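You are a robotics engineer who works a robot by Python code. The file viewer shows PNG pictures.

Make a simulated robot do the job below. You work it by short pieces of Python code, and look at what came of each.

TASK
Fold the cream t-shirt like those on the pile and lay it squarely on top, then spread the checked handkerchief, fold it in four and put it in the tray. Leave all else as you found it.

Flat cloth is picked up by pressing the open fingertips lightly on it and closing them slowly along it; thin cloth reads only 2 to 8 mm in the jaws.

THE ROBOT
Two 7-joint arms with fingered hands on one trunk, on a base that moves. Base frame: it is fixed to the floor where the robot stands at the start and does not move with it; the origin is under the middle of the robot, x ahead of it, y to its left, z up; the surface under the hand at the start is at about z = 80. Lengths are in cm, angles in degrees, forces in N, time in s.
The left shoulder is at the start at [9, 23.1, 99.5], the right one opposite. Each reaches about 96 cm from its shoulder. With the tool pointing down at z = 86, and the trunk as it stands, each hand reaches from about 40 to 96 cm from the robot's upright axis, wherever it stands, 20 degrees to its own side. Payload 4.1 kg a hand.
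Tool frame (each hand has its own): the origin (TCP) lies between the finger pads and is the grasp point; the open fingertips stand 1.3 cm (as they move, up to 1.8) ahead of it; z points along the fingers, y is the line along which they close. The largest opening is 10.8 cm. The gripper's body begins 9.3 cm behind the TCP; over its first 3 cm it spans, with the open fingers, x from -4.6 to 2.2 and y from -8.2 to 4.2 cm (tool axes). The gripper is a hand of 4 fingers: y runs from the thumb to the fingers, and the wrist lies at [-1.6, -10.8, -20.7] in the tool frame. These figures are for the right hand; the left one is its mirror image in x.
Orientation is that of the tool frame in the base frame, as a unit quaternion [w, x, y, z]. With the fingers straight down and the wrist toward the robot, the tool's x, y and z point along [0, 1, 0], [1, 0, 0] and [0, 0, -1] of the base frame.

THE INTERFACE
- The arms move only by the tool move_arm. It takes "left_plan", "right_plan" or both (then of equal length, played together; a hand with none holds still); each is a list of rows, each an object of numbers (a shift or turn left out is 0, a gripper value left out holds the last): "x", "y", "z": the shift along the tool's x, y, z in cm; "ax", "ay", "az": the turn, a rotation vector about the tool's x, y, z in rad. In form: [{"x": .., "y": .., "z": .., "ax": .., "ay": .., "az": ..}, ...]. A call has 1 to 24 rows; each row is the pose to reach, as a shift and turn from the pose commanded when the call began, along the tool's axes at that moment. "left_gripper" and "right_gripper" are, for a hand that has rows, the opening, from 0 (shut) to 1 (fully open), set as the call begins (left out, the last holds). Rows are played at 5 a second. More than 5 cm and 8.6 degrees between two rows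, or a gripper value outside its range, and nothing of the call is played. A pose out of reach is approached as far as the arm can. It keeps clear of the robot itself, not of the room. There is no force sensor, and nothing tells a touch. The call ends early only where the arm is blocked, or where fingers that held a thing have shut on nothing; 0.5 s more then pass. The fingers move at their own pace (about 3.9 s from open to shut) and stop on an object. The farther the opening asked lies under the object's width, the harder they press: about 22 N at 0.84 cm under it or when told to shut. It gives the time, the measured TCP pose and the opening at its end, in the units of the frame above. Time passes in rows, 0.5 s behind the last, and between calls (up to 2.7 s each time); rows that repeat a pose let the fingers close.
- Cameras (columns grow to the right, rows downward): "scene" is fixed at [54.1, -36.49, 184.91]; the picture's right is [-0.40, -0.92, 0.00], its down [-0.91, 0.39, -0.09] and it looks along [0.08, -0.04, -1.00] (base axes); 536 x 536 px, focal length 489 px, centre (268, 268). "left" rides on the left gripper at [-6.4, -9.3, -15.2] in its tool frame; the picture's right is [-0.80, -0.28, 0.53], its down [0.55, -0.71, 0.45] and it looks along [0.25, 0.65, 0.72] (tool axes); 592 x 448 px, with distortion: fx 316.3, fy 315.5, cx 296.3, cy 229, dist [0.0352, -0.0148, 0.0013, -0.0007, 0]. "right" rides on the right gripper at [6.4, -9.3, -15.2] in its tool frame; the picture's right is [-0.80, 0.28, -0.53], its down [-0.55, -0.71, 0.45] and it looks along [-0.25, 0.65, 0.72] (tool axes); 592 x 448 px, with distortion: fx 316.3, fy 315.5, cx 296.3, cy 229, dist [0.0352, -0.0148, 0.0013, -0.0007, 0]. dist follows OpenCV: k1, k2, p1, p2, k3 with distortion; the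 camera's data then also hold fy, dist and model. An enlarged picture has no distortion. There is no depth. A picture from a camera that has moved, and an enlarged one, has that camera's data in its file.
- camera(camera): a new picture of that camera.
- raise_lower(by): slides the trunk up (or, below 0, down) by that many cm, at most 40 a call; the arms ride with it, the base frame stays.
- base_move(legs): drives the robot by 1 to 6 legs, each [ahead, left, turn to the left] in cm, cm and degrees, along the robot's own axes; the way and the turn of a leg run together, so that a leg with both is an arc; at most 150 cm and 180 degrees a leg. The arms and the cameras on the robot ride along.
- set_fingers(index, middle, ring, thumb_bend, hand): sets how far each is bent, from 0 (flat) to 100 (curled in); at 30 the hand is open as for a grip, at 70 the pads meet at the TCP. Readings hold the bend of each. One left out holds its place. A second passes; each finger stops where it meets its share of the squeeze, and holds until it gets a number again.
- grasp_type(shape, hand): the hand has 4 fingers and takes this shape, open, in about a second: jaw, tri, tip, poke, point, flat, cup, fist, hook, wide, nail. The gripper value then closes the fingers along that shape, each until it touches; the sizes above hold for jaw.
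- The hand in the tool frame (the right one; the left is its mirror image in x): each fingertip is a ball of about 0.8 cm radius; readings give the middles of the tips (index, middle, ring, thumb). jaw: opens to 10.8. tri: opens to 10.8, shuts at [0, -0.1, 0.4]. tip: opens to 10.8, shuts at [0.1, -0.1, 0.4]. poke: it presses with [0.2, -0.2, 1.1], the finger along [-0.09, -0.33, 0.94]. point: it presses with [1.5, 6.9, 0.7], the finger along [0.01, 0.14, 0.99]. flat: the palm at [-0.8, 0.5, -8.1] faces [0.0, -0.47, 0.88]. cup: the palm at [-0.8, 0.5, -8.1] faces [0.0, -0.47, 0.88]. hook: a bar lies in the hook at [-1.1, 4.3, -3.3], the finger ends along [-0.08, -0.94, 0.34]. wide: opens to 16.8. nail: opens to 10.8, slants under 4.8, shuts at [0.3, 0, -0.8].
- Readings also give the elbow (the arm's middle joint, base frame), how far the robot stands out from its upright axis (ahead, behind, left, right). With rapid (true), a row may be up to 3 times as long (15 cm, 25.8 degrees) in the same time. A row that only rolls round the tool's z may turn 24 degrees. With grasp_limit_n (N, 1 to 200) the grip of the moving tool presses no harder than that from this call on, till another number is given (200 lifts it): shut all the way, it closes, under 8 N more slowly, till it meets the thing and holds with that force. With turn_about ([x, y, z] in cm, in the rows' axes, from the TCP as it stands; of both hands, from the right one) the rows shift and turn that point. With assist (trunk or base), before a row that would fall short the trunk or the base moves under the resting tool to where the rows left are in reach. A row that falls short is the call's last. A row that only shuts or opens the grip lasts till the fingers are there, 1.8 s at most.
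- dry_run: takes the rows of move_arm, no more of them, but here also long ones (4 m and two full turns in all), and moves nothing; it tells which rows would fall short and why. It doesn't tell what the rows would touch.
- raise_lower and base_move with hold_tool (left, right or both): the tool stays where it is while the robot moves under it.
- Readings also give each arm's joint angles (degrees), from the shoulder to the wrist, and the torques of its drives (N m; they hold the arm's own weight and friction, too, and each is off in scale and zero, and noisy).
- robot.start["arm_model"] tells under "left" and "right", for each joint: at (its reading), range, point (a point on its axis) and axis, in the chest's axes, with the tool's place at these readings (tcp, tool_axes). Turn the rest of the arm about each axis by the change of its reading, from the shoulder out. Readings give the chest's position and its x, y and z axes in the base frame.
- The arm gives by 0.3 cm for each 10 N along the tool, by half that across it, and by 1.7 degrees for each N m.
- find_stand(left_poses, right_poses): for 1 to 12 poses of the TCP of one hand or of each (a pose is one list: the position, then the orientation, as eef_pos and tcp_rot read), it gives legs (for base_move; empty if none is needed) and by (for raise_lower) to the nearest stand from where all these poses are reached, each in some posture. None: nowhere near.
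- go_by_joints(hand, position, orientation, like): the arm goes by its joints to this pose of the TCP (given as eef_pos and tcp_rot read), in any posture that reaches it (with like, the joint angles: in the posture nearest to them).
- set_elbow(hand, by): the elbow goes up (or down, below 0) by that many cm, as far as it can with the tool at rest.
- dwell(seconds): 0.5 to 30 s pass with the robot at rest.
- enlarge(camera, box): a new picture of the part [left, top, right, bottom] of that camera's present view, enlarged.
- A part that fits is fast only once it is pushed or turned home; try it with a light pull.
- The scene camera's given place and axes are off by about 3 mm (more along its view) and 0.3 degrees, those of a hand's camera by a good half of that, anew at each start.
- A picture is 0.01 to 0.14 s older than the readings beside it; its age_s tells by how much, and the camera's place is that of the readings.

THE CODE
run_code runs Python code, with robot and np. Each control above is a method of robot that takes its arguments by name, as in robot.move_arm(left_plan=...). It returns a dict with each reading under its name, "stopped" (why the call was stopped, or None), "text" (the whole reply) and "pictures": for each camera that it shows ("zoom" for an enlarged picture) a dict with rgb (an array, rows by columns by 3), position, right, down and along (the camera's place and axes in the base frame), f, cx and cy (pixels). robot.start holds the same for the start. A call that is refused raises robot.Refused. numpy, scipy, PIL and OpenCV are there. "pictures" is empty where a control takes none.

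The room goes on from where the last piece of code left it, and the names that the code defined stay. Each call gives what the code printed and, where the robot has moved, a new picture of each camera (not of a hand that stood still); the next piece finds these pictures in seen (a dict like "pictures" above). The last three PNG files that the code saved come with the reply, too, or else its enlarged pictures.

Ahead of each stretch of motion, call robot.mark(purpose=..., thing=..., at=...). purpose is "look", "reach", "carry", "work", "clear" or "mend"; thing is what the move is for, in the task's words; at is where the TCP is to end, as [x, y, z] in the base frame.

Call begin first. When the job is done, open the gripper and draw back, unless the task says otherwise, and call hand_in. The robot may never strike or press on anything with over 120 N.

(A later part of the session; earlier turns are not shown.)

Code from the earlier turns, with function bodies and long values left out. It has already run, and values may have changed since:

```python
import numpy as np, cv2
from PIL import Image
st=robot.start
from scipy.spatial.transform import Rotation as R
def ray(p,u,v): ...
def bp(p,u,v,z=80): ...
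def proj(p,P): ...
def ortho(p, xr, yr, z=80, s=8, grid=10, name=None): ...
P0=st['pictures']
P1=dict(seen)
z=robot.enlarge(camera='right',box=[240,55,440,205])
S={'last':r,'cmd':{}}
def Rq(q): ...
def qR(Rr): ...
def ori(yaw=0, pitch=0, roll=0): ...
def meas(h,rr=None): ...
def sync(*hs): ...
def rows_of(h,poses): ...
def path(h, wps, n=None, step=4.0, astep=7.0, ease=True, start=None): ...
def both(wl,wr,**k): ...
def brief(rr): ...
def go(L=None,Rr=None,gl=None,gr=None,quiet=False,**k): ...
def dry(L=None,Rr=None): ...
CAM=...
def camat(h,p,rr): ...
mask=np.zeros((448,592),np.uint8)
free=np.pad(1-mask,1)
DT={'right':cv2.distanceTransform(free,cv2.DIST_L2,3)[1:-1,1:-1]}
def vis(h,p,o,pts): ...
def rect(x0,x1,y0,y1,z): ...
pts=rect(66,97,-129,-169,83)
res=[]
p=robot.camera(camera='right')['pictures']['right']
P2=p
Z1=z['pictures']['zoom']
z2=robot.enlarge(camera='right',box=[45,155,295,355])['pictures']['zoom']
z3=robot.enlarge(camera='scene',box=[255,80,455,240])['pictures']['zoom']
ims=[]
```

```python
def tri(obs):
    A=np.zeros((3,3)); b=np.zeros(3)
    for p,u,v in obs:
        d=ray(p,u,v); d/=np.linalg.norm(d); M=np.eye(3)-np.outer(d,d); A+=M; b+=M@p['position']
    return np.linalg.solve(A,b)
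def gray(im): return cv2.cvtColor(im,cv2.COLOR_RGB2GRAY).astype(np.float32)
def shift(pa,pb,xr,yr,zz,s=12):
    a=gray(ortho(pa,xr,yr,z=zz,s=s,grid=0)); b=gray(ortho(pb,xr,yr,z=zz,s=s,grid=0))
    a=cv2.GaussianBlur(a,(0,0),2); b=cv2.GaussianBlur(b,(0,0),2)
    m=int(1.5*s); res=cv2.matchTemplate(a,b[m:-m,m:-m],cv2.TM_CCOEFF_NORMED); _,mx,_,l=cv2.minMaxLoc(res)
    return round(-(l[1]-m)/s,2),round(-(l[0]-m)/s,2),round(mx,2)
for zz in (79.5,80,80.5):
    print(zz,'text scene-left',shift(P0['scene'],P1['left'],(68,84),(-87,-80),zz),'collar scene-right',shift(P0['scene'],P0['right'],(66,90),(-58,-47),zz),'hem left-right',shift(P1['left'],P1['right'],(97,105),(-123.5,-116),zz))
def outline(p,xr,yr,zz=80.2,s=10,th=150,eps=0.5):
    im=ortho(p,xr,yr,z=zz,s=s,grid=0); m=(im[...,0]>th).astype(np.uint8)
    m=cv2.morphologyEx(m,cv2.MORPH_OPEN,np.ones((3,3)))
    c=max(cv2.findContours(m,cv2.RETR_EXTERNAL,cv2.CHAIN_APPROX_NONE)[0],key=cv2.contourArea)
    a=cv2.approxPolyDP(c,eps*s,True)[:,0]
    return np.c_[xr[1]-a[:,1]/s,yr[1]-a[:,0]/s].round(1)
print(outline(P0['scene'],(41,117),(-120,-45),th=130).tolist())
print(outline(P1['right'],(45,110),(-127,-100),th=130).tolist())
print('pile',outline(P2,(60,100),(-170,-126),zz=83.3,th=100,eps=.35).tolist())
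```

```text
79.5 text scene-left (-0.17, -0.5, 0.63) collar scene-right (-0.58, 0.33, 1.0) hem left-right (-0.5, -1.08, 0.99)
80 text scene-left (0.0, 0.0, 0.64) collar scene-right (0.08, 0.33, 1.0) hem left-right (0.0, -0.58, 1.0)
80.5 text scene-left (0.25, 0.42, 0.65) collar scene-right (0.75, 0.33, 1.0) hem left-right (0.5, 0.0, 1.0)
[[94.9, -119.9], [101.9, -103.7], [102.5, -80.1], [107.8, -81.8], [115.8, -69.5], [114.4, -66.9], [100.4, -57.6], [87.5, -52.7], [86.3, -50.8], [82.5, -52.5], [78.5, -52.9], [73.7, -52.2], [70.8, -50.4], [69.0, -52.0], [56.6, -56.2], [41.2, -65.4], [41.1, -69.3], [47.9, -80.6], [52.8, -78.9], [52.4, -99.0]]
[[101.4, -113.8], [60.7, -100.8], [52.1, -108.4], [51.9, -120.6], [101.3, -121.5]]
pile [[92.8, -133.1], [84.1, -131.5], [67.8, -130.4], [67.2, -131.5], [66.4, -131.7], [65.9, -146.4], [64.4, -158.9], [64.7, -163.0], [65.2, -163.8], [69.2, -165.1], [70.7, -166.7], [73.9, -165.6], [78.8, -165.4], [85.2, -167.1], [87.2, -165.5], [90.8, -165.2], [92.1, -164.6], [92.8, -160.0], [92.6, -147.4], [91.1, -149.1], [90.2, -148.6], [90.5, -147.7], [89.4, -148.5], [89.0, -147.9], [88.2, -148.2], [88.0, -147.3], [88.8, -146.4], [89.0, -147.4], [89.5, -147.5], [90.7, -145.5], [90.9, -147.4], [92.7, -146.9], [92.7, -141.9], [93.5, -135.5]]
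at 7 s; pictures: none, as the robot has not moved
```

```python
from scipy.optimize import least_squares
AM=st['arm_model']
def fk(h,q):
    m=AM[h]; Rm=np.eye(3); t=np.zeros(3); pts=[]
    for i in range(7):
        a=np.array(m['axis'][i]); a=a/np.linalg.norm(a); pt=np.array(m['point'][i]); pts.append(Rm@pt+t)
        Ri=R.from_rotvec(a*np.radians(q[i]-m['at'][i])).as_matrix()
        t=t+Rm@(pt-Ri@pt); Rm=Rm@Ri
    return Rm@np.array(m['tcp'])+t,Rm@np.array(m['tool_axes']).T,np.array(pts)
def chest(rr=None,dx=0,dy=0,dz=0,dh=0):
    rr=rr or S['last']; return np.array(rr['chest position'])+[dx,dy,dz],R.from_euler('z',dh,degrees=True).as_matrix()@np.array(rr['chest axes']).T
def ik(h,p,o,q0,ch,w=0.01):
    c,A=ch; pl=A.T@(np.array(p)-c); Rl=A.T@o.as_matrix(); rg=np.array(AM[h]['range']); q0=np.clip(np.array(q0,float),rg[:,0]+1.1,rg[:,1]-1.1)
    def f(q):
        a,b,_=fk(h,q); return np.r_[a-pl,30*R.from_matrix(b@Rl.T).as_rotvec(),w*(q-q0)]
    s=least_squares(f,q0,bounds=(rg[:,0]+1,rg[:,1]-1),max_nfev=60)
    e=np.linalg.norm(s.fun[:6]); return s.x,e,A@fk(h,s.x)[2][3]+c
def trace(h,poses,ch,q=None,every=3):
    q=np.array(q if q is not None else S['last'][h+'_joint angles'])
    for i,(p,o) in enumerate(poses):
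        q,e,el=ik(h,p,o,q,ch)
        if i%every==0 or i==len(poses)-1 or e>.3: print(h[0],i,np.round(p,0),'e%.1f'%e,q.round(0),el.round(0))
    return q
for h in('left','right'):
    c,A=chest(); a,b,pts=fk(h,S['last'][h+'_joint angles']); print(A@a+c,S['last'][h+'_eef_pos'],A@pts[3]+c,S['last'][h+'_elbow'])
ch=chest(dx=4,dy=-4,dz=8)
for h,y in(('left',-56.7),('right',-118.6)):
    pl=path(h,[([64,y,82],ori())])+path(h,[([58,y,110],ori()),([42,y,132],ori())],start=(np.array([64,y,82.]),ori()))+path(h,[([91,y,82],ori())],start=(np.array([42,y,132.]),ori()))
    trace(h,pl,ch,every=4)
```

```text
[ 64.80311123 -89.12562496  97.89927266] [65.1, -89.35, 97.64] [ 44.30546537 -56.08428769 114.96250471] [44.2, -56.1, 115.0]
[  59.59680832 -140.58681497  120.35117695] [59.97, -140.84, 120.04] [  21.78860894 -131.77612936  122.15939903] [21.7, -131.8, 122.2]
l 0 [ 65. -88.  97.] e0.0 [ 102.   41.  -75.   96. -108.   84. -102.] [ 48. -54. 119.]
l 4 [ 65. -76.  91.] e0.0 [  93.   58.  -77.  109. -112.   76. -105.] [ 44. -43. 116.]
l 8 [ 64. -63.  85.] e0.0 [  84.   74.  -79.  113. -115.   63. -114.] [ 37. -34. 114.]
l 12 [ 64. -57.  84.] e0.0 [  81.   82.  -81.  111. -112.   56. -123.] [ 32. -31. 114.]
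l 16 [ 62. -57.  99.] e0.0 [  92.   88.  -75.  111.  -96.   68. -133.] [ 29. -30. 119.]
l 20 [ 57. -57. 112.] e0.0 [ 104.   90.  -69.  107.  -85.   82. -139.] [ 26. -31. 122.]
l 24 [ 50. -57. 123.] e0.0 [ 117.   90.  -63.  100.  -78.   99. -141.] [ 25. -32. 125.]
l 28 [ 42. -57. 132.] e0.0 [ 130.   88.  -61.   93.  -73.  114. -141.] [ 23. -33. 129.]
l 32 [ 51. -57. 123.] e0.0 [ 117.   90.  -65.  100.  -78.   98. -141.] [ 25. -32. 125.]
l 36 [ 61. -57. 113.] e0.0 [ 105.   86.  -71.  100.  -86.   82. -142.] [ 29. -32. 123.]
l 40 [ 71. -57. 103.] e0.0 [  96.   77.  -75.   91.  -93.   69. -144.] [ 35. -34. 119.]
l 44 [ 81. -57.  93.] e0.0 [  87.   65.  -78.   73.  -97.   59. -150.] [ 41. -38. 114.]
l 48 [ 90. -57.  83.] e0.0 [  80.   48.  -77.   43.  -93.   50. -166.] [ 47. -46. 107.]
l 49 [ 91. -57.  82.] e0.0 [  80.   45.  -76.   39.  -92.   49. -169.] [ 48. -47. 106.]
r 0 [  60. -140.  118.] e0.0 [-37. 123.  63.  97.  89. -90.  64.] [  20. -142.  125.]
r 4 [  61. -133.  106.] e0.0 [-45. 120.  60. 115.  84. -74.  70.] [  20. -144.  123.]
r 8 [  63. -126.   94.] e0.0 [-56. 125.  54. 124.  69. -55.  78.] [  23. -143.  122.]
r 12 [  64. -119.   83.] e0.0 [-65. 137.  42. 123.  44. -37.  96.] [  30. -139.  122.]
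r 16 [  63. -119.   92.] e0.0 [-47. 135.  38. 127.  64. -39.  82.] [  27. -139.  126.]
r 20 [  60. -119.  105.] e0.0 [-28. 129.  45. 126.  92. -56.  63.] [  21. -140.  128.]
r 24 [  54. -119.  118.] e0.0 [-15. 127.  53. 120. 109. -74.  54.] [  17. -140.  129.]
r 28 [  45. -119.  129.] e0.0 [ -2. 127.  61. 111. 121. -93.  51.] [  14. -140.  130.]
r 32 [  46. -119.  128.] e0.0 [ -3. 127.  60. 112. 121. -92.  51.] [  15. -140.  130.]
r 36 [  56. -119.  118.] e0.0 [-16. 129.  53. 117. 109. -72.  52.] [  18. -140.  130.]
r 40 [  66. -119.  108.] e0.0 [-34. 137.  48. 112.  99. -52.  55.] [  25. -136.  130.]
r 44 [  76. -119.   98.] e0.0 [-61. 146.  60.  98.  88. -44.  56.] [  34. -134.  125.]
r 45 [  78. -119.   95.] e1.7 [-65. 146.  60.  97.  84. -41.  58.] [  35. -134.  123.]
r 46 [  81. -119.   93.] e4.2 [-65. 146.  56.  98.  80. -35.  62.] [  35. -134.  123.]
r 47 [  83. -119.   90.] e6.9 [-65. 146.  52.  98.  75. -29.  67.] [  35. -135.  123.]
r 48 [  86. -119.   88.] e9.7 [-65. 146.  48.  98.  70. -25.  72.] [  35. -135.  123.]
r 49 [  88. -119.   85.] e12.7 [-65. 146.  45.  98.  64. -21.  77.] [  35. -135.  123.]
r 50 [  90. -119.   83.] e15.1 [-65. 146.  43.  98.  60. -19.  81.] [  35. -135.  123.]
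r 51 [  91. -119.   82.] e16.3 [-65. 146.  42.  98.  58. -18.  83.] [  34. -135.  123.]
at 7 s; pictures: none, as the robot has not moved
```

```python
def W(*a): return [(np.array(x[:3],float),ori(*x[3:])) for x in a]
o=dry(L=W([60,-52.7,81.5],[54,-52.7,110],[38,-52.7,130],[62,-52.7,105],[87,-52.7,82]),Rr=W([59,-114.6,81.5],[53,-114.6,110],[37,-114.6,130],[61,-114.6,105],[86,-114.6,82]))
ch=chest(dx=4,dy=-4,dz=8)
for q0 in ([60,60,60,100,100,-56,110],[30,60,40,100,100,-56,80],[0,70,40,110,90,-60,60]):
    q,e,el=ik('right',[63,-118.6,84],ori(),q0,ch); print(q.round(0),e.round(2),el.round(0))
```

```text
right hand would fall short: row 5 (row 5: joint 1, 2 at its end (1 is at the shoulder); short by 17.1 cm and 0.0 degrees; another posture of the arm reaches the last pose; with assist the robot looks for a place from which the rows are in reach)
left fingertips at the last pose, as now bent (base frame): [[93.0, -53.4, 81.7], [93.1, -51.5, 81.7], [93.1, -49.7, 82.1], [80.8, -51.8, 81.9]]
right fingertips at the last pose, as now bent (base frame): [[92.0, -113.6, 81.8], [92.1, -115.5, 81.8], [92.1, -117.3, 82.2], [79.8, -115.2, 82.0]]
[ 32.  65. -27. 131.  47. -87.  58.] 0.03 [  30. -143.   93.]
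[ 30.  63. -24. 131.  46. -89.  56.] 0.03 [  30. -143.   91.]
[ 29.  59. -21. 131.  45. -92.  53.] 0.03 [  30. -141.   89.]
at 7 s; pictures: scene
```

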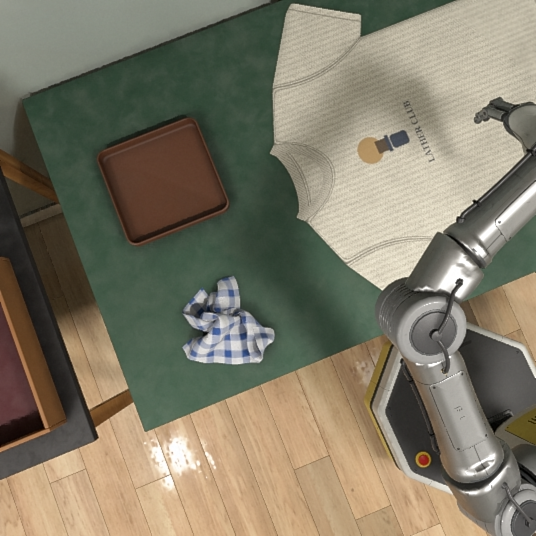

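```python
rng=np.random.default_rng(0)
def sols(h,p,o,ch,n=60):
    rg=np.array(AM[h]['range']); out=[]
    for i in range(n):
        q,e,el=ik(h,p,o,rng.uniform(rg[:,0],rg[:,1]),ch,w=0.002)
        if e<.2 and not any(np.abs(q-a[0]).max()<18 for a in out): out.append((q,el,np.minimum(q-rg[:,0],rg[:,1]-q)[[0,1,2,4,5,6]].min()))
    out.sort(key=lambda a:-a[1][2]); return out
ch=chest(dx=4,dy=-4,dz=8)
for h,p in(('right',[63,-118.6,84]),('left',[64,-56.7,84])):
    for q,el,m in sols(h,p,ori(),ch): 
        if 95<el[2]: print(h[0],q.round(0),el.round(0),round(m))
```

```text
r [ 127.   71. -146.  112. -112.   27. -103.] [  34. -135.  129.] 1
r [-48. 146.  20. 124.  33. -25. 113.] [  31. -134.  128.] 1
r [128.   2. 146. 112. -66. -53. -96.] [ 45. -95. 125.] 1
r [ -64.  138.   52.  105. -103.   36. -119.] [  31. -138.  123.] 2
r [-65. 136.  44. 125.  45. -39.  93.] [  30. -140.  122.] 1
r [ 107.   83. -117.  113. -111.   42. -115.] [  32. -141.  121.] 30
r [120. -11. 146. 132. 135.  67.  70.] [ 45. -89. 118.] 1
r [  96.   87. -114.  132.   43.  -49.   88.] [  31. -143.  118.] 33
r [  82.   86.  -85.  114. -112.   53. -122.] [  31. -144.  115.] 50
r [ 76.  87. -89. 133.  46. -56.  81.] [  30. -145.  113.] 58
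r [ 55.  84. -63. 133.  49. -65.  74.] [  29. -146.  107.] 50
r [  55.   82.  -50.  113. -115.   65. -130.] [  30. -145.  107.] 42
r [104. -22. 124. 132. 136.  84.  84.] [ 45. -87. 106.] 1
r [ 99. -22. 104. 115. -53. -86. -73.] [ 45. -88. 105.] 1
r [  42.   75.  -31.  113. -119.   75. -135.] [  30. -145.  101.] 37
r [ 37.  73. -37. 132.  49. -79.  64.] [  29. -145.   98.] 36
l [ 127.   66. -146.  110. -110.   25. -101.] [ 36. -42. 130.] 1
l [ 120.   75. -146.  128.   34.  -35.  106.] [ 33. -37. 125.] 1
l [ -58.  146.   44.  102.  -98.   30. -118.] [ 32. -39. 125.] 1
l [-65. 141.  45. 123.  47. -37.  95.] [ 31. -36. 122.] 1
l [ 109.   78. -119.  110. -110.   40. -114.] [ 34. -35. 122.] 28
l [125.  -6. 142. 110. -65. -57. -89.] [ 44. -82. 122.] 5
l [  91.   83. -106.  130.   45.  -52.   86.] [ 32. -31. 116.] 41
l [  86.   82.  -89.  111. -112.   53. -121.] [ 32. -31. 115.] 51
l [110. -22. 132. 130. 135.  77.  83.] [ 44. -88. 109.] 1
l [  64.   79.  -59.  111. -115.   64. -128.] [ 32. -30. 108.] 44
l [ 61.  80. -67. 130.  49. -66.  74.] [ 31. -29. 107.] 49
l [ 42.  70. -41. 130.  48. -80.  64.] [ 31. -30.  98.] 35
at 7 s; pictures: none, as the robot has not moved
```

```python
def op1(h,y,xt=42,zt=132,xe=91):
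    a=(np.array([64,y,82.]),ori()); b=(np.array([xt,y,zt*1.]),ori())
    return path(h,[([58,y,110],ori()),b],start=a)+path(h,[([xe,y,82],ori())],start=b)
for dz in (8,14):
  ch=chest(dx=4,dy=-4,dz=dz); print('dz',dz)
  trace('right',op1('right',-118.6),ch,q=[55,84,-63,133,49,-65,74],every=7)
  trace('right',op1('right',-118.6),ch,q=[64,82,-59,111,-115,64,-128],every=7)
# joint-space sweep from now to candidate
c,A=chest()
for qt in ([55,84,-63,133,49,-65,74],[37,73,-37,132,49,-79,64]):
    q0=np.array(S['last']['right_joint angles'])
    for s in np.linspace(0,1,6):
        a,b,pts=fk('right',q0+(np.array(qt)-q0)*s); print((A@a+c).round(0),(A@b[:,2]).round(2),(A@pts[3]+c).round(0))
```

```text
dz 8
r 0 [  64. -119.   84.] e0.0 [ 56.  83. -63. 131.  50. -65.  73.] [  30. -145.  107.]
r 7 [  59. -119.  108.] e0.0 [ 82.  92. -48. 131.  88. -84.  63.] [  27. -145.  118.]
r 14 [  45. -119.  129.] e0.0 [ 110.   90.  -37.  118.  114. -114.   63.] [  26. -142.  125.]
r 21 [  53. -119.  120.] e0.0 [111.  94. -60. 124. 104. -94.  59.] [  24. -143.  124.]
r 28 [  71. -119.  103.] e0.0 [ 91.  82. -73. 115.  78. -71.  58.] [  34. -142.  118.]
r 35 [  88. -119.   85.] e0.0 [ 79.  57. -80.  77.  68. -53.  48.] [  45. -133.  108.]
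r 37 [  91. -119.   82.] e0.0 [ 78.  51. -81.  67.  70. -49.  43.] [  47. -130.  106.]
r 0 [  64. -119.   84.] e0.0 [  63.   83.  -59.  112. -114.   62. -129.] [  31. -145.  109.]
r 7 [  59. -119.  108.] e0.0 [  83.   90.  -48.  108.  -90.   85. -139.] [  28. -144.  118.]
r 14 [  45. -119.  129.] e0.0 [ 115.   89.  -48.   96.  -78.  114. -141.] [  26. -142.  126.]
r 21 [  53. -119.  120.] e0.0 [ 118.   93.  -71.  101.  -79.   93. -143.] [  25. -143.  125.]
r 28 [  71. -119.  103.] e0.0 [  98.   81.  -81.   91.  -91.   67. -145.] [  34. -141.  120.]
r 35 [  88. -119.   85.] e0.0 [  83.   55.  -82.   53.  -91.   49. -161.] [  46. -131.  109.]
r 37 [  91. -119.   82.] e0.0 [  80.   49.  -81.   41.  -88.   47. -169.] [  48. -128.  106.]
dz 14
r 0 [  64. -119.   84.] e0.0 [ 50.  80. -66. 129.  40. -62.  75.] [  30. -145.  110.]
r 7 [  59. -119.  108.] e0.0 [ 75.  94. -51. 137.  80. -78.  66.] [  26. -146.  122.]
r 14 [  45. -119.  129.] e0.0 [ 102.   97.  -35.  128.  114. -105.   64.] [  22. -144.  128.]
r 21 [  53. -119.  120.] e0.0 [ 89.  96. -43. 132.  99. -91.  62.] [  24. -145.  126.]
r 28 [  71. -119.  103.] e0.0 [ 72.  78. -57. 117.  68. -74.  60.] [  35. -143.  117.]
r 35 [  88. -119.   85.] e0.0 [ 67.  52. -67.  75.  58. -55.  45.] [  45. -132.  107.]
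r 37 [  91. -119.   82.] e0.0 [ 68.  46. -68.  63.  60. -51.  40.] [  47. -129.  105.]
r 0 [  64. -119.   84.] e0.0 [  58.   80.  -61.  111. -121.   58. -125.] [  32. -145.  113.]
r 7 [  59. -119.  108.] e0.0 [  77.   92.  -50.  114.  -94.   78. -135.] [  27. -145.  122.]
r 14 [  45. -119.  129.] e0.0 [ 101.   94.  -40.  106.  -77.  108. -137.] [  25. -144.  128.]
r 21 [  53. -119.  120.] e0.0 [  91.   94.  -46.  109.  -84.   93. -139.] [  26. -144.  126.]
r 28 [  71. -119.  103.] e0.0 [  76.   78.  -57.   95. -102.   72. -143.] [  35. -142.  119.]
r 35 [  88. -119.   85.] e0.0 [  70.   51.  -61.   52. -108.   53. -162.] [  46. -131.  108.]
r 37 [  91. -119.   82.] e0.0 [  70.   44.  -60.   38. -105.   49. -171.] [  48. -127.  106.]
[  60. -141.  120.] [-0. -0. -1.] [  22. -132.  122.]
[  53. -151.  117.] [ 0.02 -0.14 -0.99] [  15. -137.  120.]
[  52. -156.  107.] [-0.01 -0.17 -0.99] [  12. -141.  114.]
[  55. -151.   93.] [-0.02 -0.13 -0.99] [  12. -144.  107.]
[  60. -135.   82.] [-0.01 -0.06 -1.  ] [  18. -144.  102.]
[  59. -114.   76.] [-0.01  0.01 -1.  ] [  25. -142.   99.]
[  60. -141.  120.] [-0. -0. -1.] [  22. -132.  122.]
[  53. -151.  115.] [-0.02 -0.1  -0.99] [  15. -138.  119.]
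[  50. -156.  104.] [-0.07 -0.11 -0.99] [  12. -142.  112.]
[  53. -151.   91.] [-0.11 -0.08 -0.99] [  12. -145.  103.]
[  58. -136.   80.] [-0.08 -0.05 -1.  ] [  17. -144.   95.]
[  59. -114.   76.] [-0.01  0.01 -1.  ] [  26. -141.   90.]
at 7 s; pictures: none, as the robot has not moved
```

```python
def op1(h,y,xt=39,zt=132,xe=91,pt=15,pe=0):
    a=(np.array([64,y,82.]),ori()); b=(np.array([xt,y,zt*1.]),ori(0,pt))
    return path(h,[([58,y,110],ori(0,pt/2)),b],start=a)+path(h,[([xe,y,82],ori(0,pe))],start=b)
for dz in (10,16):
  for pt in (0,15):
    ch=chest(dx=6,dy=-4,dz=dz); print('dz',dz,pt)
    trace('right',op1('right',-118.6,pt=pt),ch,q=[55,84,-63,133,49,-65,74],every=16)
    trace('left',op1('left',-56.7,pt=pt),ch,q=[64,82,-59,111,-115,64,-128],every=16)
```

```text
dz 10 0
r 0 [  64. -119.   84.] e0.0 [ 53.  84. -64. 134.  45. -64.  76.] [  31. -146.  108.]
r 16 [  40. -119.  131.] e0.0 [ 124.   97.  -44.  123.  124. -114.   66.] [  22. -143.  128.]
r 32 [  76. -119.   97.] e0.0 [ 87.  79. -81. 113.  69. -62.  62.] [  37. -141.  118.]
r 39 [  91. -119.   82.] e0.0 [ 78.  54. -86.  73.  68. -46.  49.] [  48. -131.  108.]
l 0 [ 64. -57.  84.] e0.0 [  62.   81.  -60.  115. -117.   63. -125.] [ 33. -29. 110.]
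l 16 [ 40. -57. 131.] e0.0 [ 127.   93.  -57.  102.  -69.  114. -136.] [ 23. -32. 129.]
l 32 [ 76. -57.  97.] e0.0 [  93.   74.  -84.   89.  -96.   59. -141.] [ 38. -35. 119.]
l 39 [ 91. -57.  82.] e0.0 [  80.   49.  -82.   47.  -91.   46. -163.] [ 49. -45. 108.]
dz 10 15
r 0 [  64. -119.   84.] e0.0 [ 52.  84. -64. 134.  44. -64.  76.] [  31. -146.  108.]
r 16 [  40. -119.  131.] e0.0 [ 110.  101.  -25.  132.  116. -108.   67.] [  20. -145.  125.]
r 32 [  76. -119.   97.] e0.0 [ 69.  77. -59. 115.  61. -69.  61.] [  37. -142.  111.]
r 39 [  91. -119.   82.] e0.0 [ 69.  51. -67.  72.  60. -55.  43.] [  48. -132.  103.]
l 0 [ 64. -57.  84.] e0.0 [  62.   81.  -60.  115. -118.   63. -124.] [ 33. -29. 110.]
l 16 [ 40. -57. 131.] e0.0 [ 112.   95.  -33.  110.  -77.  111. -133.] [ 23. -30. 126.]
l 32 [ 76. -57.  97.] e0.0 [  75.   73.  -56.   93. -109.   68. -141.] [ 38. -33. 113.]
l 39 [ 91. -57.  82.] e0.0 [  72.   46.  -59.   47. -109.   54. -165.] [ 49. -45. 104.]
dz 16 0
r 0 [  64. -119.   84.] e0.0 [ 46.  80. -66. 131.  36. -62.  78.] [  31. -146.  111.]
r 16 [  40. -119.  131.] e0.0 [ 105.  102.  -28.  133.  125. -108.   68.] [  20. -145.  130.]
r 32 [  76. -119.   97.] e0.0 [ 65.  74. -61. 113.  59. -68.  61.] [  38. -142.  115.]
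r 39 [  91. -119.   82.] e0.0 [ 65.  48. -69.  69.  57. -51.  44.] [  48. -131.  106.]
l 0 [ 64. -57.  84.] e0.0 [  57.   78.  -62.  114. -125.   59. -121.] [ 33. -30. 113.]
l 16 [ 40. -57. 131.] e0.0 [ 105.   95.  -36.  112.  -70.  112. -131.] [ 24. -30. 131.]
l 32 [ 76. -57.  97.] e0.0 [  71.   70.  -58.   91. -110.   67. -141.] [ 39. -34. 116.]
l 39 [ 91. -57.  82.] e0.0 [  68.   44.  -59.   44. -110.   49. -166.] [ 49. -46. 107.]
dz 16 15
r 0 [  64. -119.   84.] e0.0 [ 46.  80. -66. 131.  35. -62.  78.] [  31. -146.  111.]
r 7 [  59. -119.  108.] e0.4 [ 40.  78. -11. 143.  67. -94.  65.] [  30. -146.  111.]
r 8 [  58. -119.  111.] e0.5 [  42.   68.   -2.  143.   69. -109.   61.] [  34. -144.  107.]
r 9 [  56. -119.  114.] e0.7 [  46.   67.    2.  143.   73. -114.   62.] [  36. -143.  108.]
r 10 [  55. -119.  116.] e0.8 [  49.   73.    4.  143.   80. -111.   64.] [  34. -144.  112.]
r 11 [  53. -119.  119.] e0.8 [  51.   85.    3.  143.   88. -102.   67.] [  29. -146.  118.]
r 16 [  40. -119.  131.] e0.0 [ 44. 107.  35. 138. 117. -99.  67.] [  16. -146.  128.]
r 32 [  76. -119.   97.] e0.0 [-61. 146.  43. 108.  58. -30.  86.] [  36. -135.  132.]
r 33 [  78. -119.   94.] e2.1 [-65. 146.  45. 106.  55. -27.  87.] [  37. -135.  131.]
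r 34 [  80. -119.   92.] e5.2 [-65. 146.  42. 104.  52. -23.  90.] [  36. -135.  131.]
r 35 [  83. -119.   90.] e8.4 [-65. 146.  39. 103.  48. -20.  93.] [  36. -135.  131.]
r 36 [  86. -119.   87.] e11.6 [-65. 146.  37. 102.  45. -18.  96.] [  36. -135.  130.]
r 37 [  88. -119.   85.] e14.9 [-65. 146.  36. 102.  43. -16.  98.] [  36. -135.  130.]
r 38 [  90. -119.   83.] e17.5 [-65. 146.  35. 101.  41. -15. 100.] [  36. -135.  130.]
r 39 [  91. -119.   82.] e18.9 [-65. 146.  34. 101.  41. -15. 100.] [  36. -135.  130.]
l 0 [ 64. -57.  84.] e0.0 [  56.   78.  -62.  114. -126.   59. -121.] [ 33. -30. 113.]
l 16 [ 40. -57. 131.] e0.0 [ 101.  104.  -30.  120.  -73.  100. -131.] [ 18. -28. 130.]
l 32 [ 76. -57.  97.] e0.0 [  70.   72.  -58.   95. -114.   63. -137.] [ 38. -33. 116.]
l 39 [ 91. -57.  82.] e0.0 [  68.   44.  -59.   44. -110.   49. -166.] [ 49. -46. 107.]
at 7 s; pictures: none, as the robot has not moved
```

```python
robot.mark(purpose="reach",thing="cream t-shirt (shoulder and hem)",at=[63.05,-118.6,81.6])
r=robot.base_move(legs=[[6,-4.2,-1.5]]); S['last']=r
r=robot.raise_lower(by=10); S['last']=r; sync(); brief(r)
r=robot.go_by_joints(hand='right',position=[63.05,-118.6,92],orientation=qR(ori(-1)),like=[68,88,-66,134,60,-66,72]); S['last']=r; sync(); brief(r)
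print(r['robot x, y, heading'],r['stands out'])
```

```text
t=10.4 stopped=None base=[6.2, -87.27, -0.6] chestz=106.7
 left p=[ 70.92 -95.22 107.58] err=[0. 0. 0.] aerr=0.0 w=10.77 elbow=[50.8, -61.4, 124.9] q=[109.9, 33.5, -71.7, 77.0, -102.8, 86.6, -112.6]
 right p=[  64.46 -146.6   129.99] err=[0. 0. 0.] aerr=0.0 w=10.80 elbow=[26.2, -136.7, 132.2] q=[-38.1, 137.9, 63.1, 63.8, 94.8, -90.9, 45.4]
t=14.9 stopped=None base=[6.2, -87.27, -0.6] chestz=106.7
 left p=[ 70.86 -95.14 107.67] err=[0. 0. 0.] aerr=0.0 w=10.77 elbow=[50.8, -61.4, 125.0] q=[110.0, 33.5, -71.7, 77.0, -102.8, 86.7, -112.6]
 right p=[  63.1  -118.6    92.02] err=[0. 0. 0.] aerr=0.0 w=10.80 elbow=[29.8, -146.2, 113.3] q=[66.1, 86.9, -64.1, 136.8, 58.0, -69.4, 74.5]
[6.2, -87.27, -0.6] [73.0, 29.0, 33.0, 66.0]
at 15 s; pictures: scene, right, left
```

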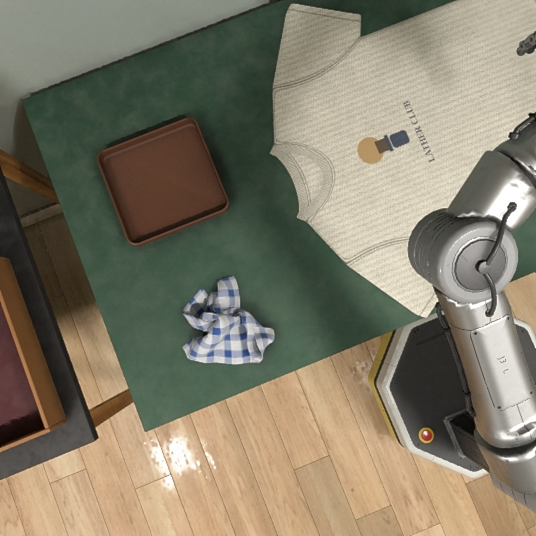

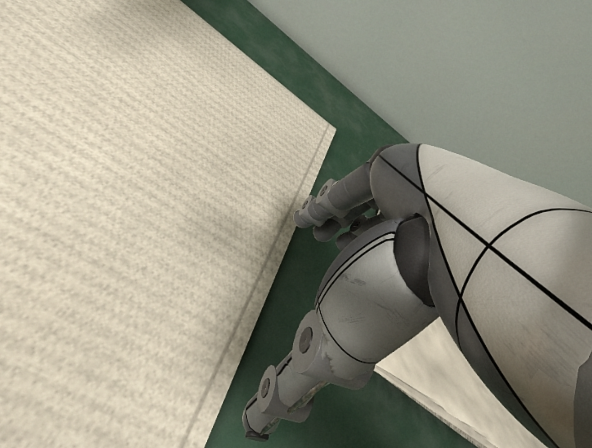

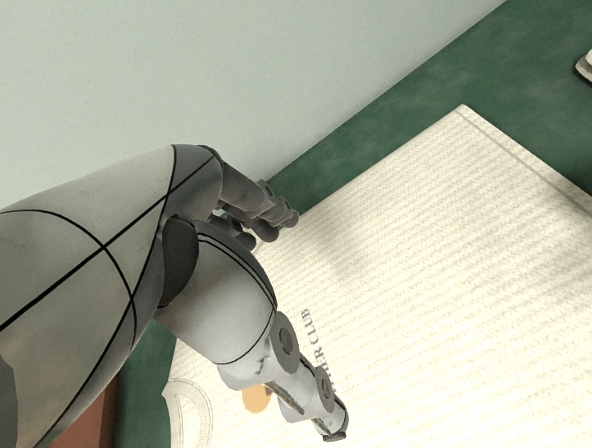

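```python
print(outline(seen['right'],(55,110),(-126,-100),th=130).tolist())
L,Rr=both(W([64.6,-59.5,90,-1],[64.3,-56.8,83.2,-1]),W([63.05,-118.6,83.2,-1]))
r=go(L,Rr,gl=.55,gr=.55)
def tips(h,rr=None):
    rr=rr or S['last']; p,o=meas(h,rr); return o.apply(np.array(rr[h+'_fingertips']))+p
def showtips(*hs):
    for h in (hs or ('left','right')): print(h,S['last'][h+'_bend'],S['last'][h+'_fingertips'],tips(h).round(2).tolist())
showtips()
```

```text
[[102.1, -100.0], [64.4, -100.0], [55.1, -107.8], [55.1, -118.7], [55.8, -121.0], [63.1, -121.1], [63.5, -120.2], [63.9, -120.9], [64.5, -120.3], [68.3, -120.9], [68.5, -119.9], [62.2, -119.4], [79.1, -119.1], [82.3, -120.1], [81.0, -120.4], [81.2, -121.4], [81.9, -120.8], [83.9, -121.7], [101.7, -122.0]]
t=19.1 stopped=None base=[6.2, -87.27, -0.6] chestz=106.7
 left p=[ 64.27 -56.78  83.24] err=[-0.03  0.02  0.04] aerr=0.4 w=5.88 elbow=[33.2, -30.3, 114.1] q=[73.2, 84.6, -76.9, 115.5, -117.2, 54.9, -120.4]
 right p=[  63.03 -118.6    83.23] err=[-0.02  0.    0.03] aerr=0.2 w=5.85 elbow=[30.4, -146.3, 108.3] q=[55.2, 82.6, -68.0, 134.9, 42.6, -65.2, 78.7]
left [48.0, 48.0, 48.0, 48.0] [[-0.91, 3.62, 0.41], [0.95, 3.78, 0.4], [2.66, 3.76, 0.04], [0.39, -3.7, 0.36]] [[67.88, -57.73, 82.83], [68.06, -55.87, 82.84], [68.06, -54.16, 83.2], [60.57, -56.35, 82.88]]
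right [48.0, 48.0, 48.0, 48.0] [[0.93, 3.67, 0.39], [-1.03, 3.78, 0.39], [-2.69, 3.82, -0.02], [-0.37, -3.7, 0.33]] [[66.72, -117.74, 82.84], [66.79, -119.71, 82.84], [66.8, -121.37, 83.26], [59.32, -118.9, 82.9]]
at 19 s; pictures: scene, right, left
```

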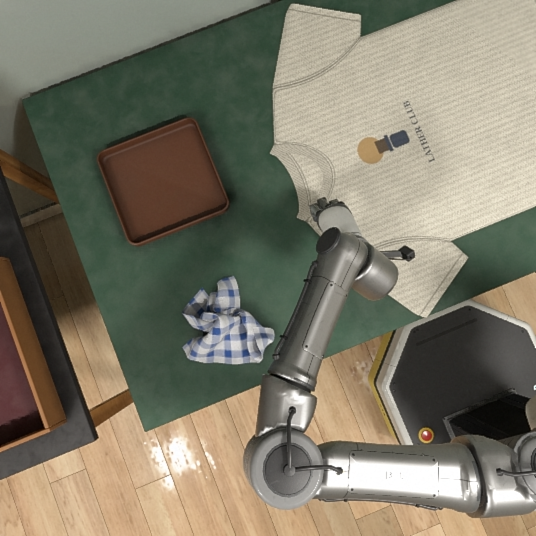

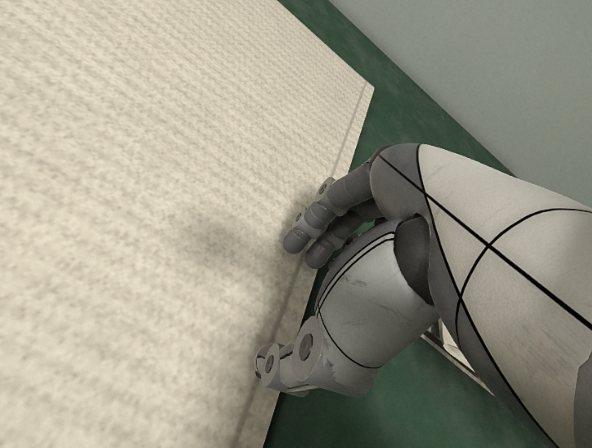

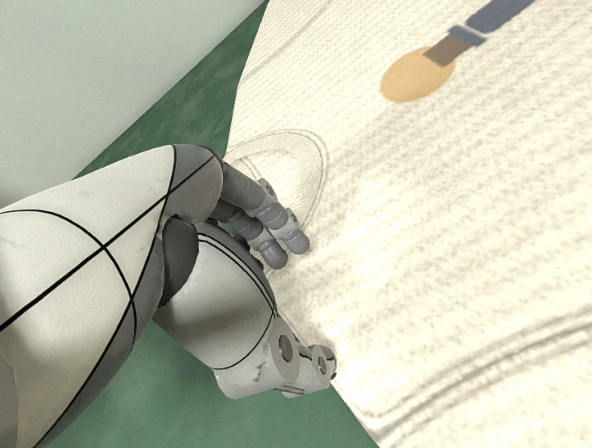

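```python
L,Rr=both(W([64.3,-56.9,81.15,-1]),W([63.05,-118.5,81.15,-1]),n=4)
r=go(L,Rr); showtips(); print(r['left_joint torques'],r['right_joint torques'])
```

```text
t=20.3 stopped=None base=[6.2, -87.28, -0.6] chestz=106.7
 left p=[ 64.27 -56.87  81.43] err=[-0.03  0.03  0.28] aerr=0.5 w=5.88 elbow=[33.7, -30.4, 113.2] q=[71.3, 83.5, -77.2, 115.4, -120.3, 53.7, -118.4]
 right p=[  63.05 -118.52   81.42] err=[ 0.   -0.02  0.27] aerr=0.3 w=5.88 elbow=[30.6, -146.2, 107.0] q=[52.9, 81.2, -68.7, 133.9, 39.1, -64.6, 79.6]
left [48.0, 49.0, 48.0, 48.0] [[-0.91, 3.62, 0.41], [0.95, 3.78, 0.4], [2.66, 3.76, 0.04], [0.39, -3.7, 0.36]] [[67.88, -57.82, 81.05], [68.06, -55.96, 81.06], [68.06, -54.25, 81.41], [60.58, -56.44, 81.04]]
right [48.0, 49.0, 48.0, 48.0] [[0.86, 3.73, 0.4], [-1.03, 3.78, 0.39], [-2.69, 3.82, -0.02], [-0.37, -3.7, 0.33]] [[66.8, -117.73, 81.03], [66.81, -119.63, 81.05], [66.82, -121.29, 81.46], [59.34, -118.82, 81.07]]
[11.5, 5.93, 11.1, 1.01, 0.66, 0.19, -0.07] [12.62, 10.65, 6.5, 0.28, -0.52, 0.02, 0.13]
at 20 s; pictures: scene, right, left
```

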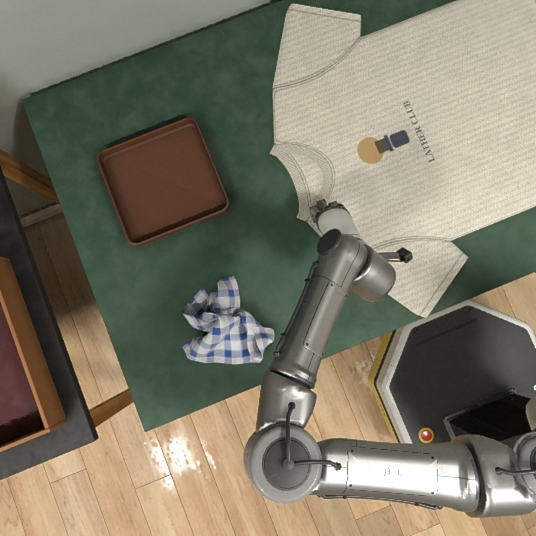

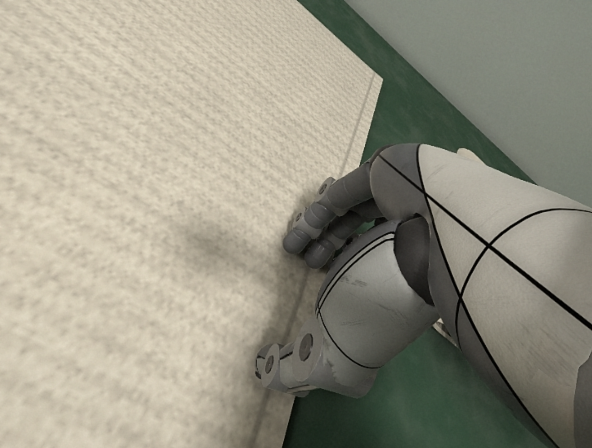

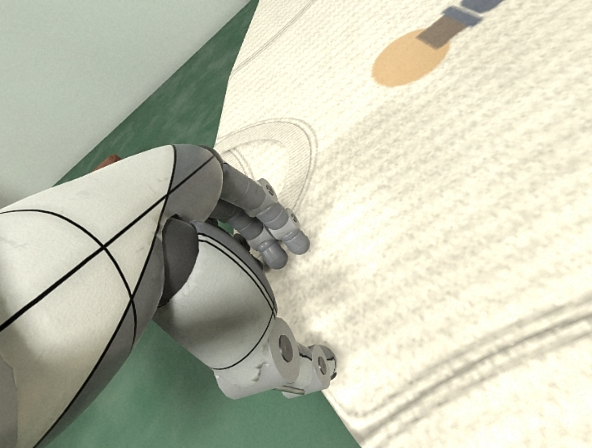

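```python
def hold(h,n): return [S['cmd'][h]]*n
r=go(hold('left',11),hold('right',11),gl=0,gr=0); showtips()
```

```text
t=25.6 stopped=None base=[6.2, -87.27, -0.6] chestz=106.7
 left p=[ 64.25 -56.88  81.52] err=[-0.05  0.02  0.37] aerr=0.3 w=0.00 elbow=[33.7, -30.4, 113.2] q=[71.4, 83.5, -77.2, 115.4, -119.9, 53.8, -118.7]
 right p=[  63.05 -118.46   81.51] err=[0.   0.04 0.36] aerr=0.2 w=0.00 elbow=[30.7, -146.2, 107.1] q=[53.1, 81.2, -68.6, 133.9, 39.5, -64.6, 79.5]
left [68.0, 70.0, 71.0, 70.0] [[-0.9, 0.28, 0.48], [0.8, 0.54, 0.5], [2.73, 0.09, 0.09], [0.0, -1.12, 0.5]] [[64.52, -57.78, 81.04], [64.8, -56.09, 81.02], [64.38, -54.15, 81.43], [63.13, -56.86, 81.02]]
right [69.0, 71.0, 72.0, 70.0] [[0.92, 0.52, 0.49], [-0.98, 0.47, 0.47], [-2.73, 0.03, 0.16], [0.14, -1.16, 0.43]] [[63.59, -117.55, 81.02], [63.5, -119.45, 81.04], [63.03, -121.19, 81.35], [61.89, -118.3, 81.08]]
at 26 s; pictures: scene, right, left
```

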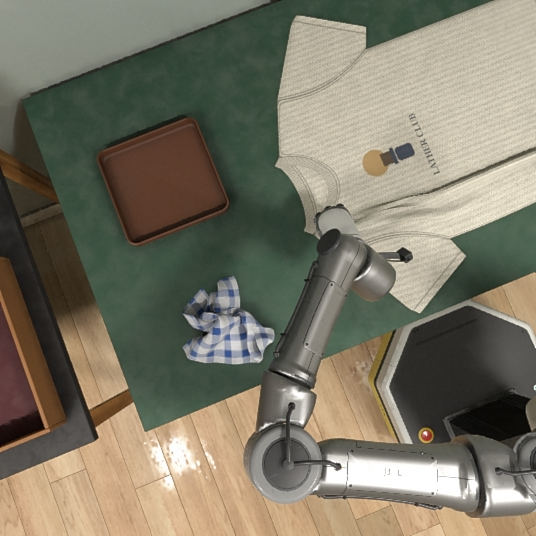

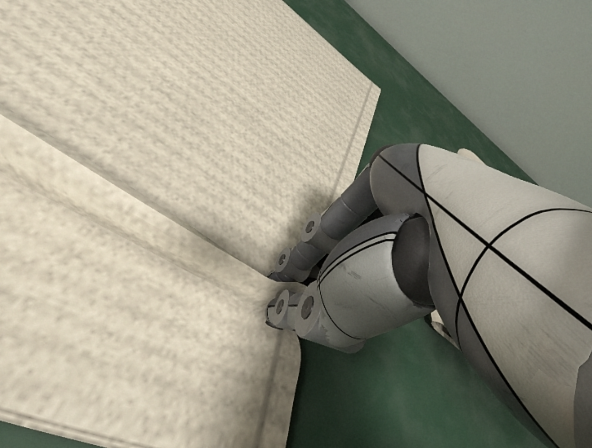

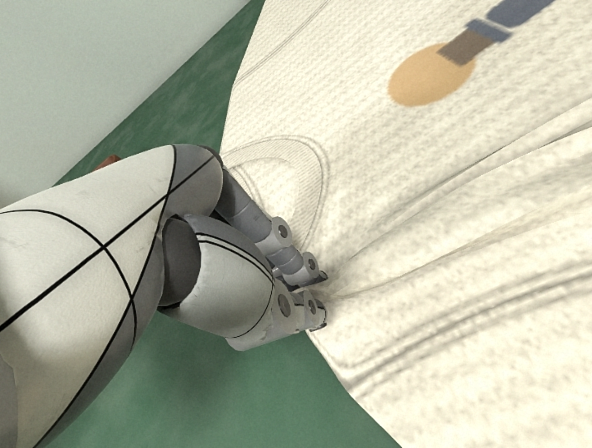

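```python
robot.mark(purpose="work",thing="cream t-shirt: turn it over with the near side folded in",at=[90.5,-118.5,83])
L,Rr=both(W([64.3,-56.9,95,-1]),W([63.05,-118.5,95,-1]),step=2.5)
r=go(L,Rr)
```

```text
t=28.4 stopped=None base=[6.2, -87.27, -0.6] chestz=106.6
 left p=[ 64.18 -56.85  95.02] err=[-0.12  0.05  0.02] aerr=0.2 w=0.00 elbow=[31.0, -30.2, 118.2] q=[83.3, 89.2, -72.1, 113.9, -102.0, 63.3, -130.3]
 right p=[  63.01 -118.51   94.98] err=[-0.04 -0.01 -0.02] aerr=0.2 w=0.00 elbow=[29.6, -146.1, 114.5] q=[69.0, 87.8, -61.8, 136.5, 63.3, -71.3, 72.5]
at 29 s; pictures: scene, right, left
```

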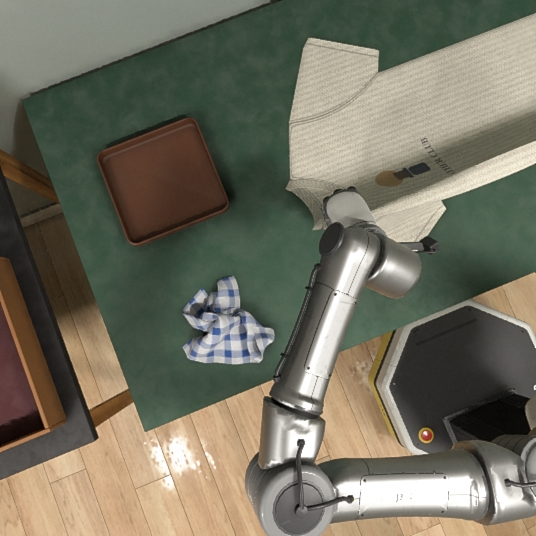

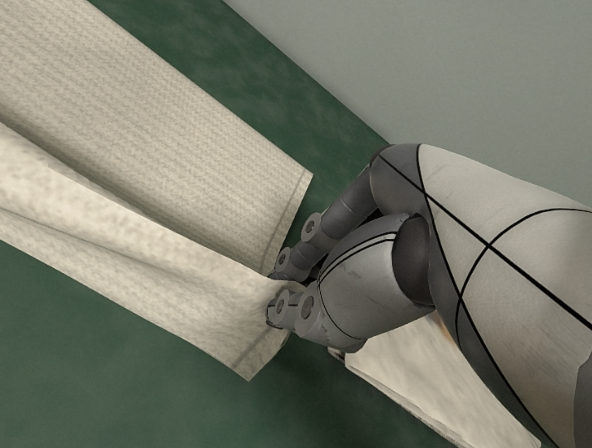

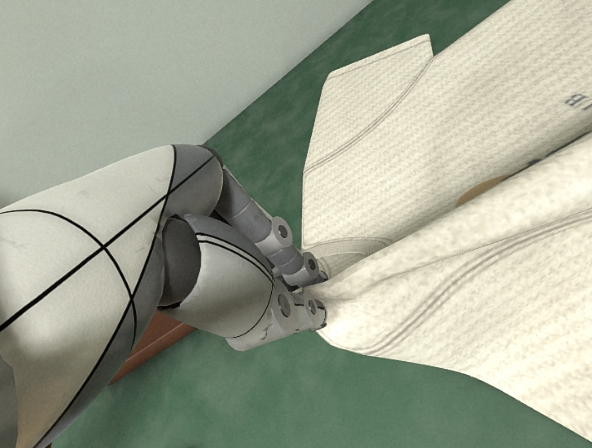

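```python
yl,yr=-56.8,-118.6
o=dry(L=W([60,yl,110,-1,2],[50,yl,124,-1,5],[40.5,yl,133,-1,8],[55,yl,119,-1,6],[70,yl,104,-1,4],[91.5,yl,83,-1,0]),Rr=W([58.8,yr,110,-1,2],[48.8,yr,124,-1,5],[39.3,yr,133,-1,8],[54,yr,119,-1,6],[69,yr,104,-1,4],[90.3,yr,83,-1,0]))
```

```text
every row is in reach
left fingertips at the last pose, as now bent (base frame): [[91.7, -57.7, 82.6], [92.1, -55.8, 82.6], [91.6, -54.0, 83.0], [90.3, -56.7, 82.6]]
right fingertips at the last pose, as now bent (base frame): [[90.8, -117.6, 82.6], [90.8, -119.5, 82.6], [90.2, -121.2, 83.0], [89.2, -118.4, 82.7]]
at 29 s; pictures: scene
```

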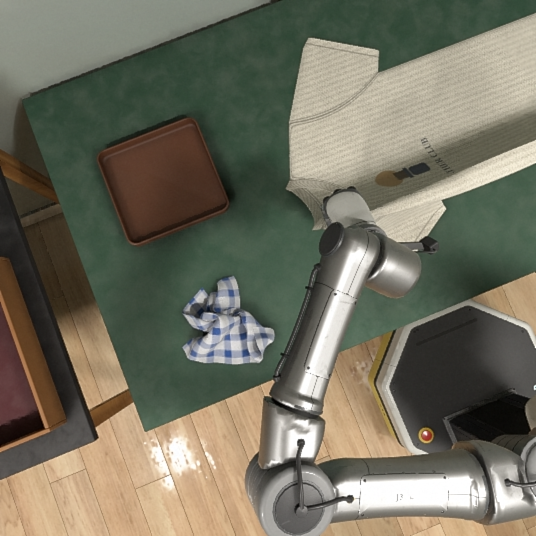

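```python
L,Rr=both(W([60,yl,110,-1,2],[50,yl,124,-1,5],[40.5,yl,133,-1,8]),W([58.8,yr,110,-1,2],[48.8,yr,124,-1,5],[39.3,yr,133,-1,8]),step=3)
print(len(L)); r=go(L,Rr)
```

```text
19
t=33.4 stopped=None base=[6.2, -87.27, -0.6] chestz=106.7
 left p=[ 40.23 -56.71 132.91] err=[-0.27  0.09 -0.09] aerr=0.2 w=0.00 elbow=[23.4, -31.8, 128.3] q=[125.0, 94.7, -48.6, 103.0, -73.2, 114.1, -136.3]
 right p=[  39.14 -118.68  132.89] err=[-0.16 -0.08 -0.11] aerr=0.2 w=0.00 elbow=[21.3, -144.0, 127.6] q=[121.3, 95.8, -36.2, 124.8, 120.2, -113.5, 67.7]
at 34 s; pictures: scene, right, left
```

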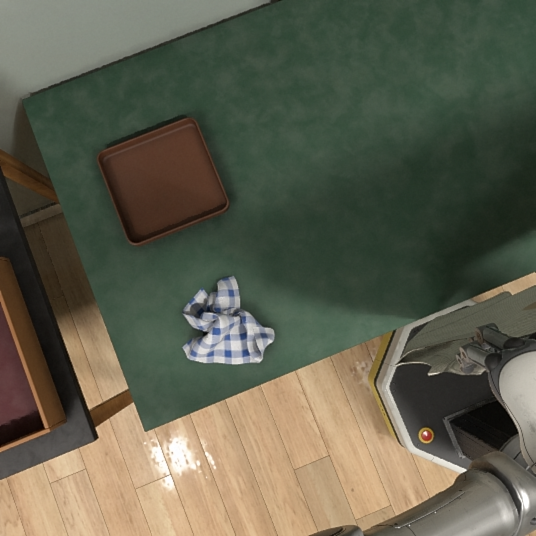

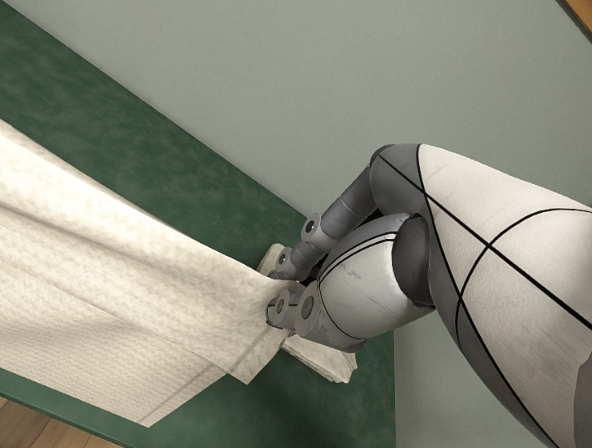

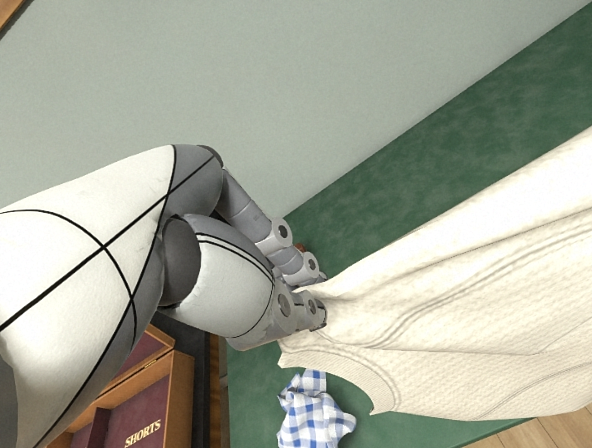

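```python
L,Rr=both(W([47.5,yl,129,-1,7],[70.5,yl,106,-1,4],[91.5,yl,84,-1,0]),W([46.3,yr,129,-1,7],[69.3,yr,106,-1,4],[90.3,yr,84,-1,0]),n=24)
r=go(L,Rr)
ortho(robot.camera(camera='scene')['pictures']['scene'],(30,120),(-125,-35),name='a.png',s=9)
```

```text
t=42.0 stopped=None base=[6.2, -87.27, -0.6] chestz=106.8
 left p=[ 91.44 -56.68  84.04] err=[-0.06  0.12  0.04] aerr=0.2 w=0.00 elbow=[48.7, -44.2, 107.9] q=[77.0, 51.7, -72.1, 49.0, -97.6, 50.6, -164.3]
 right p=[  90.31 -118.52   84.05] err=[0.01 0.08 0.05] aerr=0.4 w=0.00 elbow=[46.9, -132.5, 105.6] q=[72.9, 52.0, -71.1, 75.2, 61.6, -56.1, 46.5]
at 42 s; pictures: scene, right, left, a.png
```

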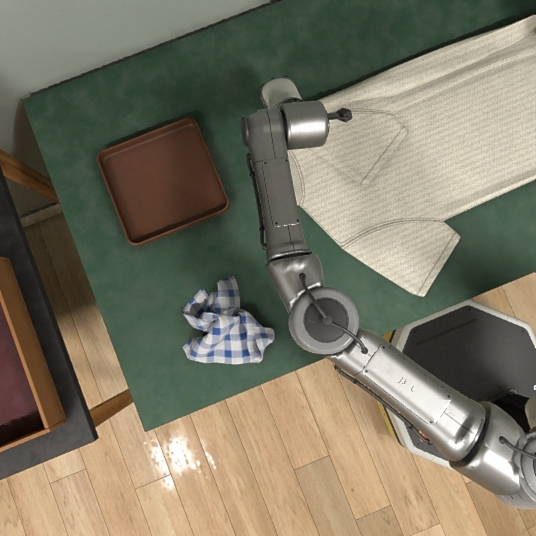

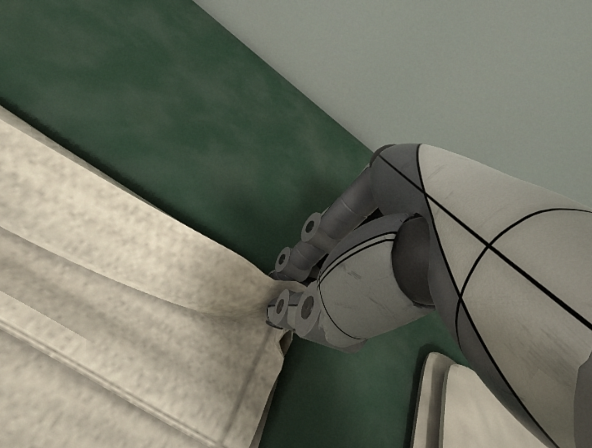

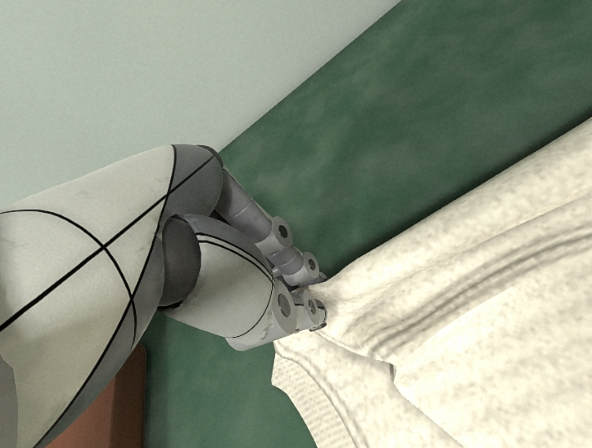

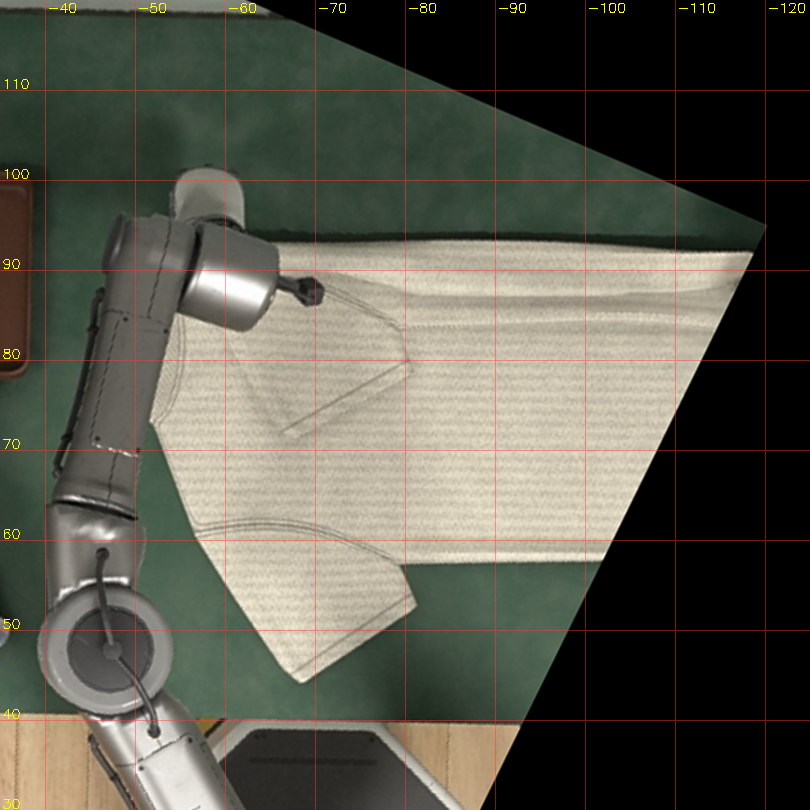

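```python
L,Rr=both(W([92.6,yl,82.4,-1,0]),W([91.6,yr,82.4,-1,0]),n=3)
r=go(L,Rr,quiet=True)
robot.mark(purpose="clear",thing="cream t-shirt",at=[91,yr,92])
L=hold('left',5)+path('left',W([93,yl,86,-1],[88,yl,93,-1]),n=8); Rr=hold('right',5)+path('right',W([92,yr,86,-1],[87,yr,93,-1]),n=8)
r=go(L,Rr,gl=.5,gr=.5)
def scene(xr=(30,120),yr=(-125,-35),name='a.png',s=9,z=80.3,grid=10):
    p=robot.camera(camera='scene')['pictures']['scene']; ortho(p,xr,yr,name=name,s=s,z=z,grid=grid); return p
scene()
```

```text
t=47.4 stopped=None base=[6.2, -87.27, -0.6] chestz=106.7
 left p=[ 87.88 -56.68  93.  ] err=[-0.12  0.12  0.  ] aerr=0.2 w=5.40 elbow=[46.3, -41.1, 113.0] q=[82.9, 59.8, -71.7, 60.8, -97.5, 58.5, -158.8]
 right p=[  86.99 -118.54   93.04] err=[-0.01  0.06  0.04] aerr=0.4 w=5.40 elbow=[45.0, -135.2, 110.3] q=[77.9, 59.1, -68.2, 85.6, 65.8, -64.5, 48.3]
at 47 s; pictures: scene, right, left, a.png
```

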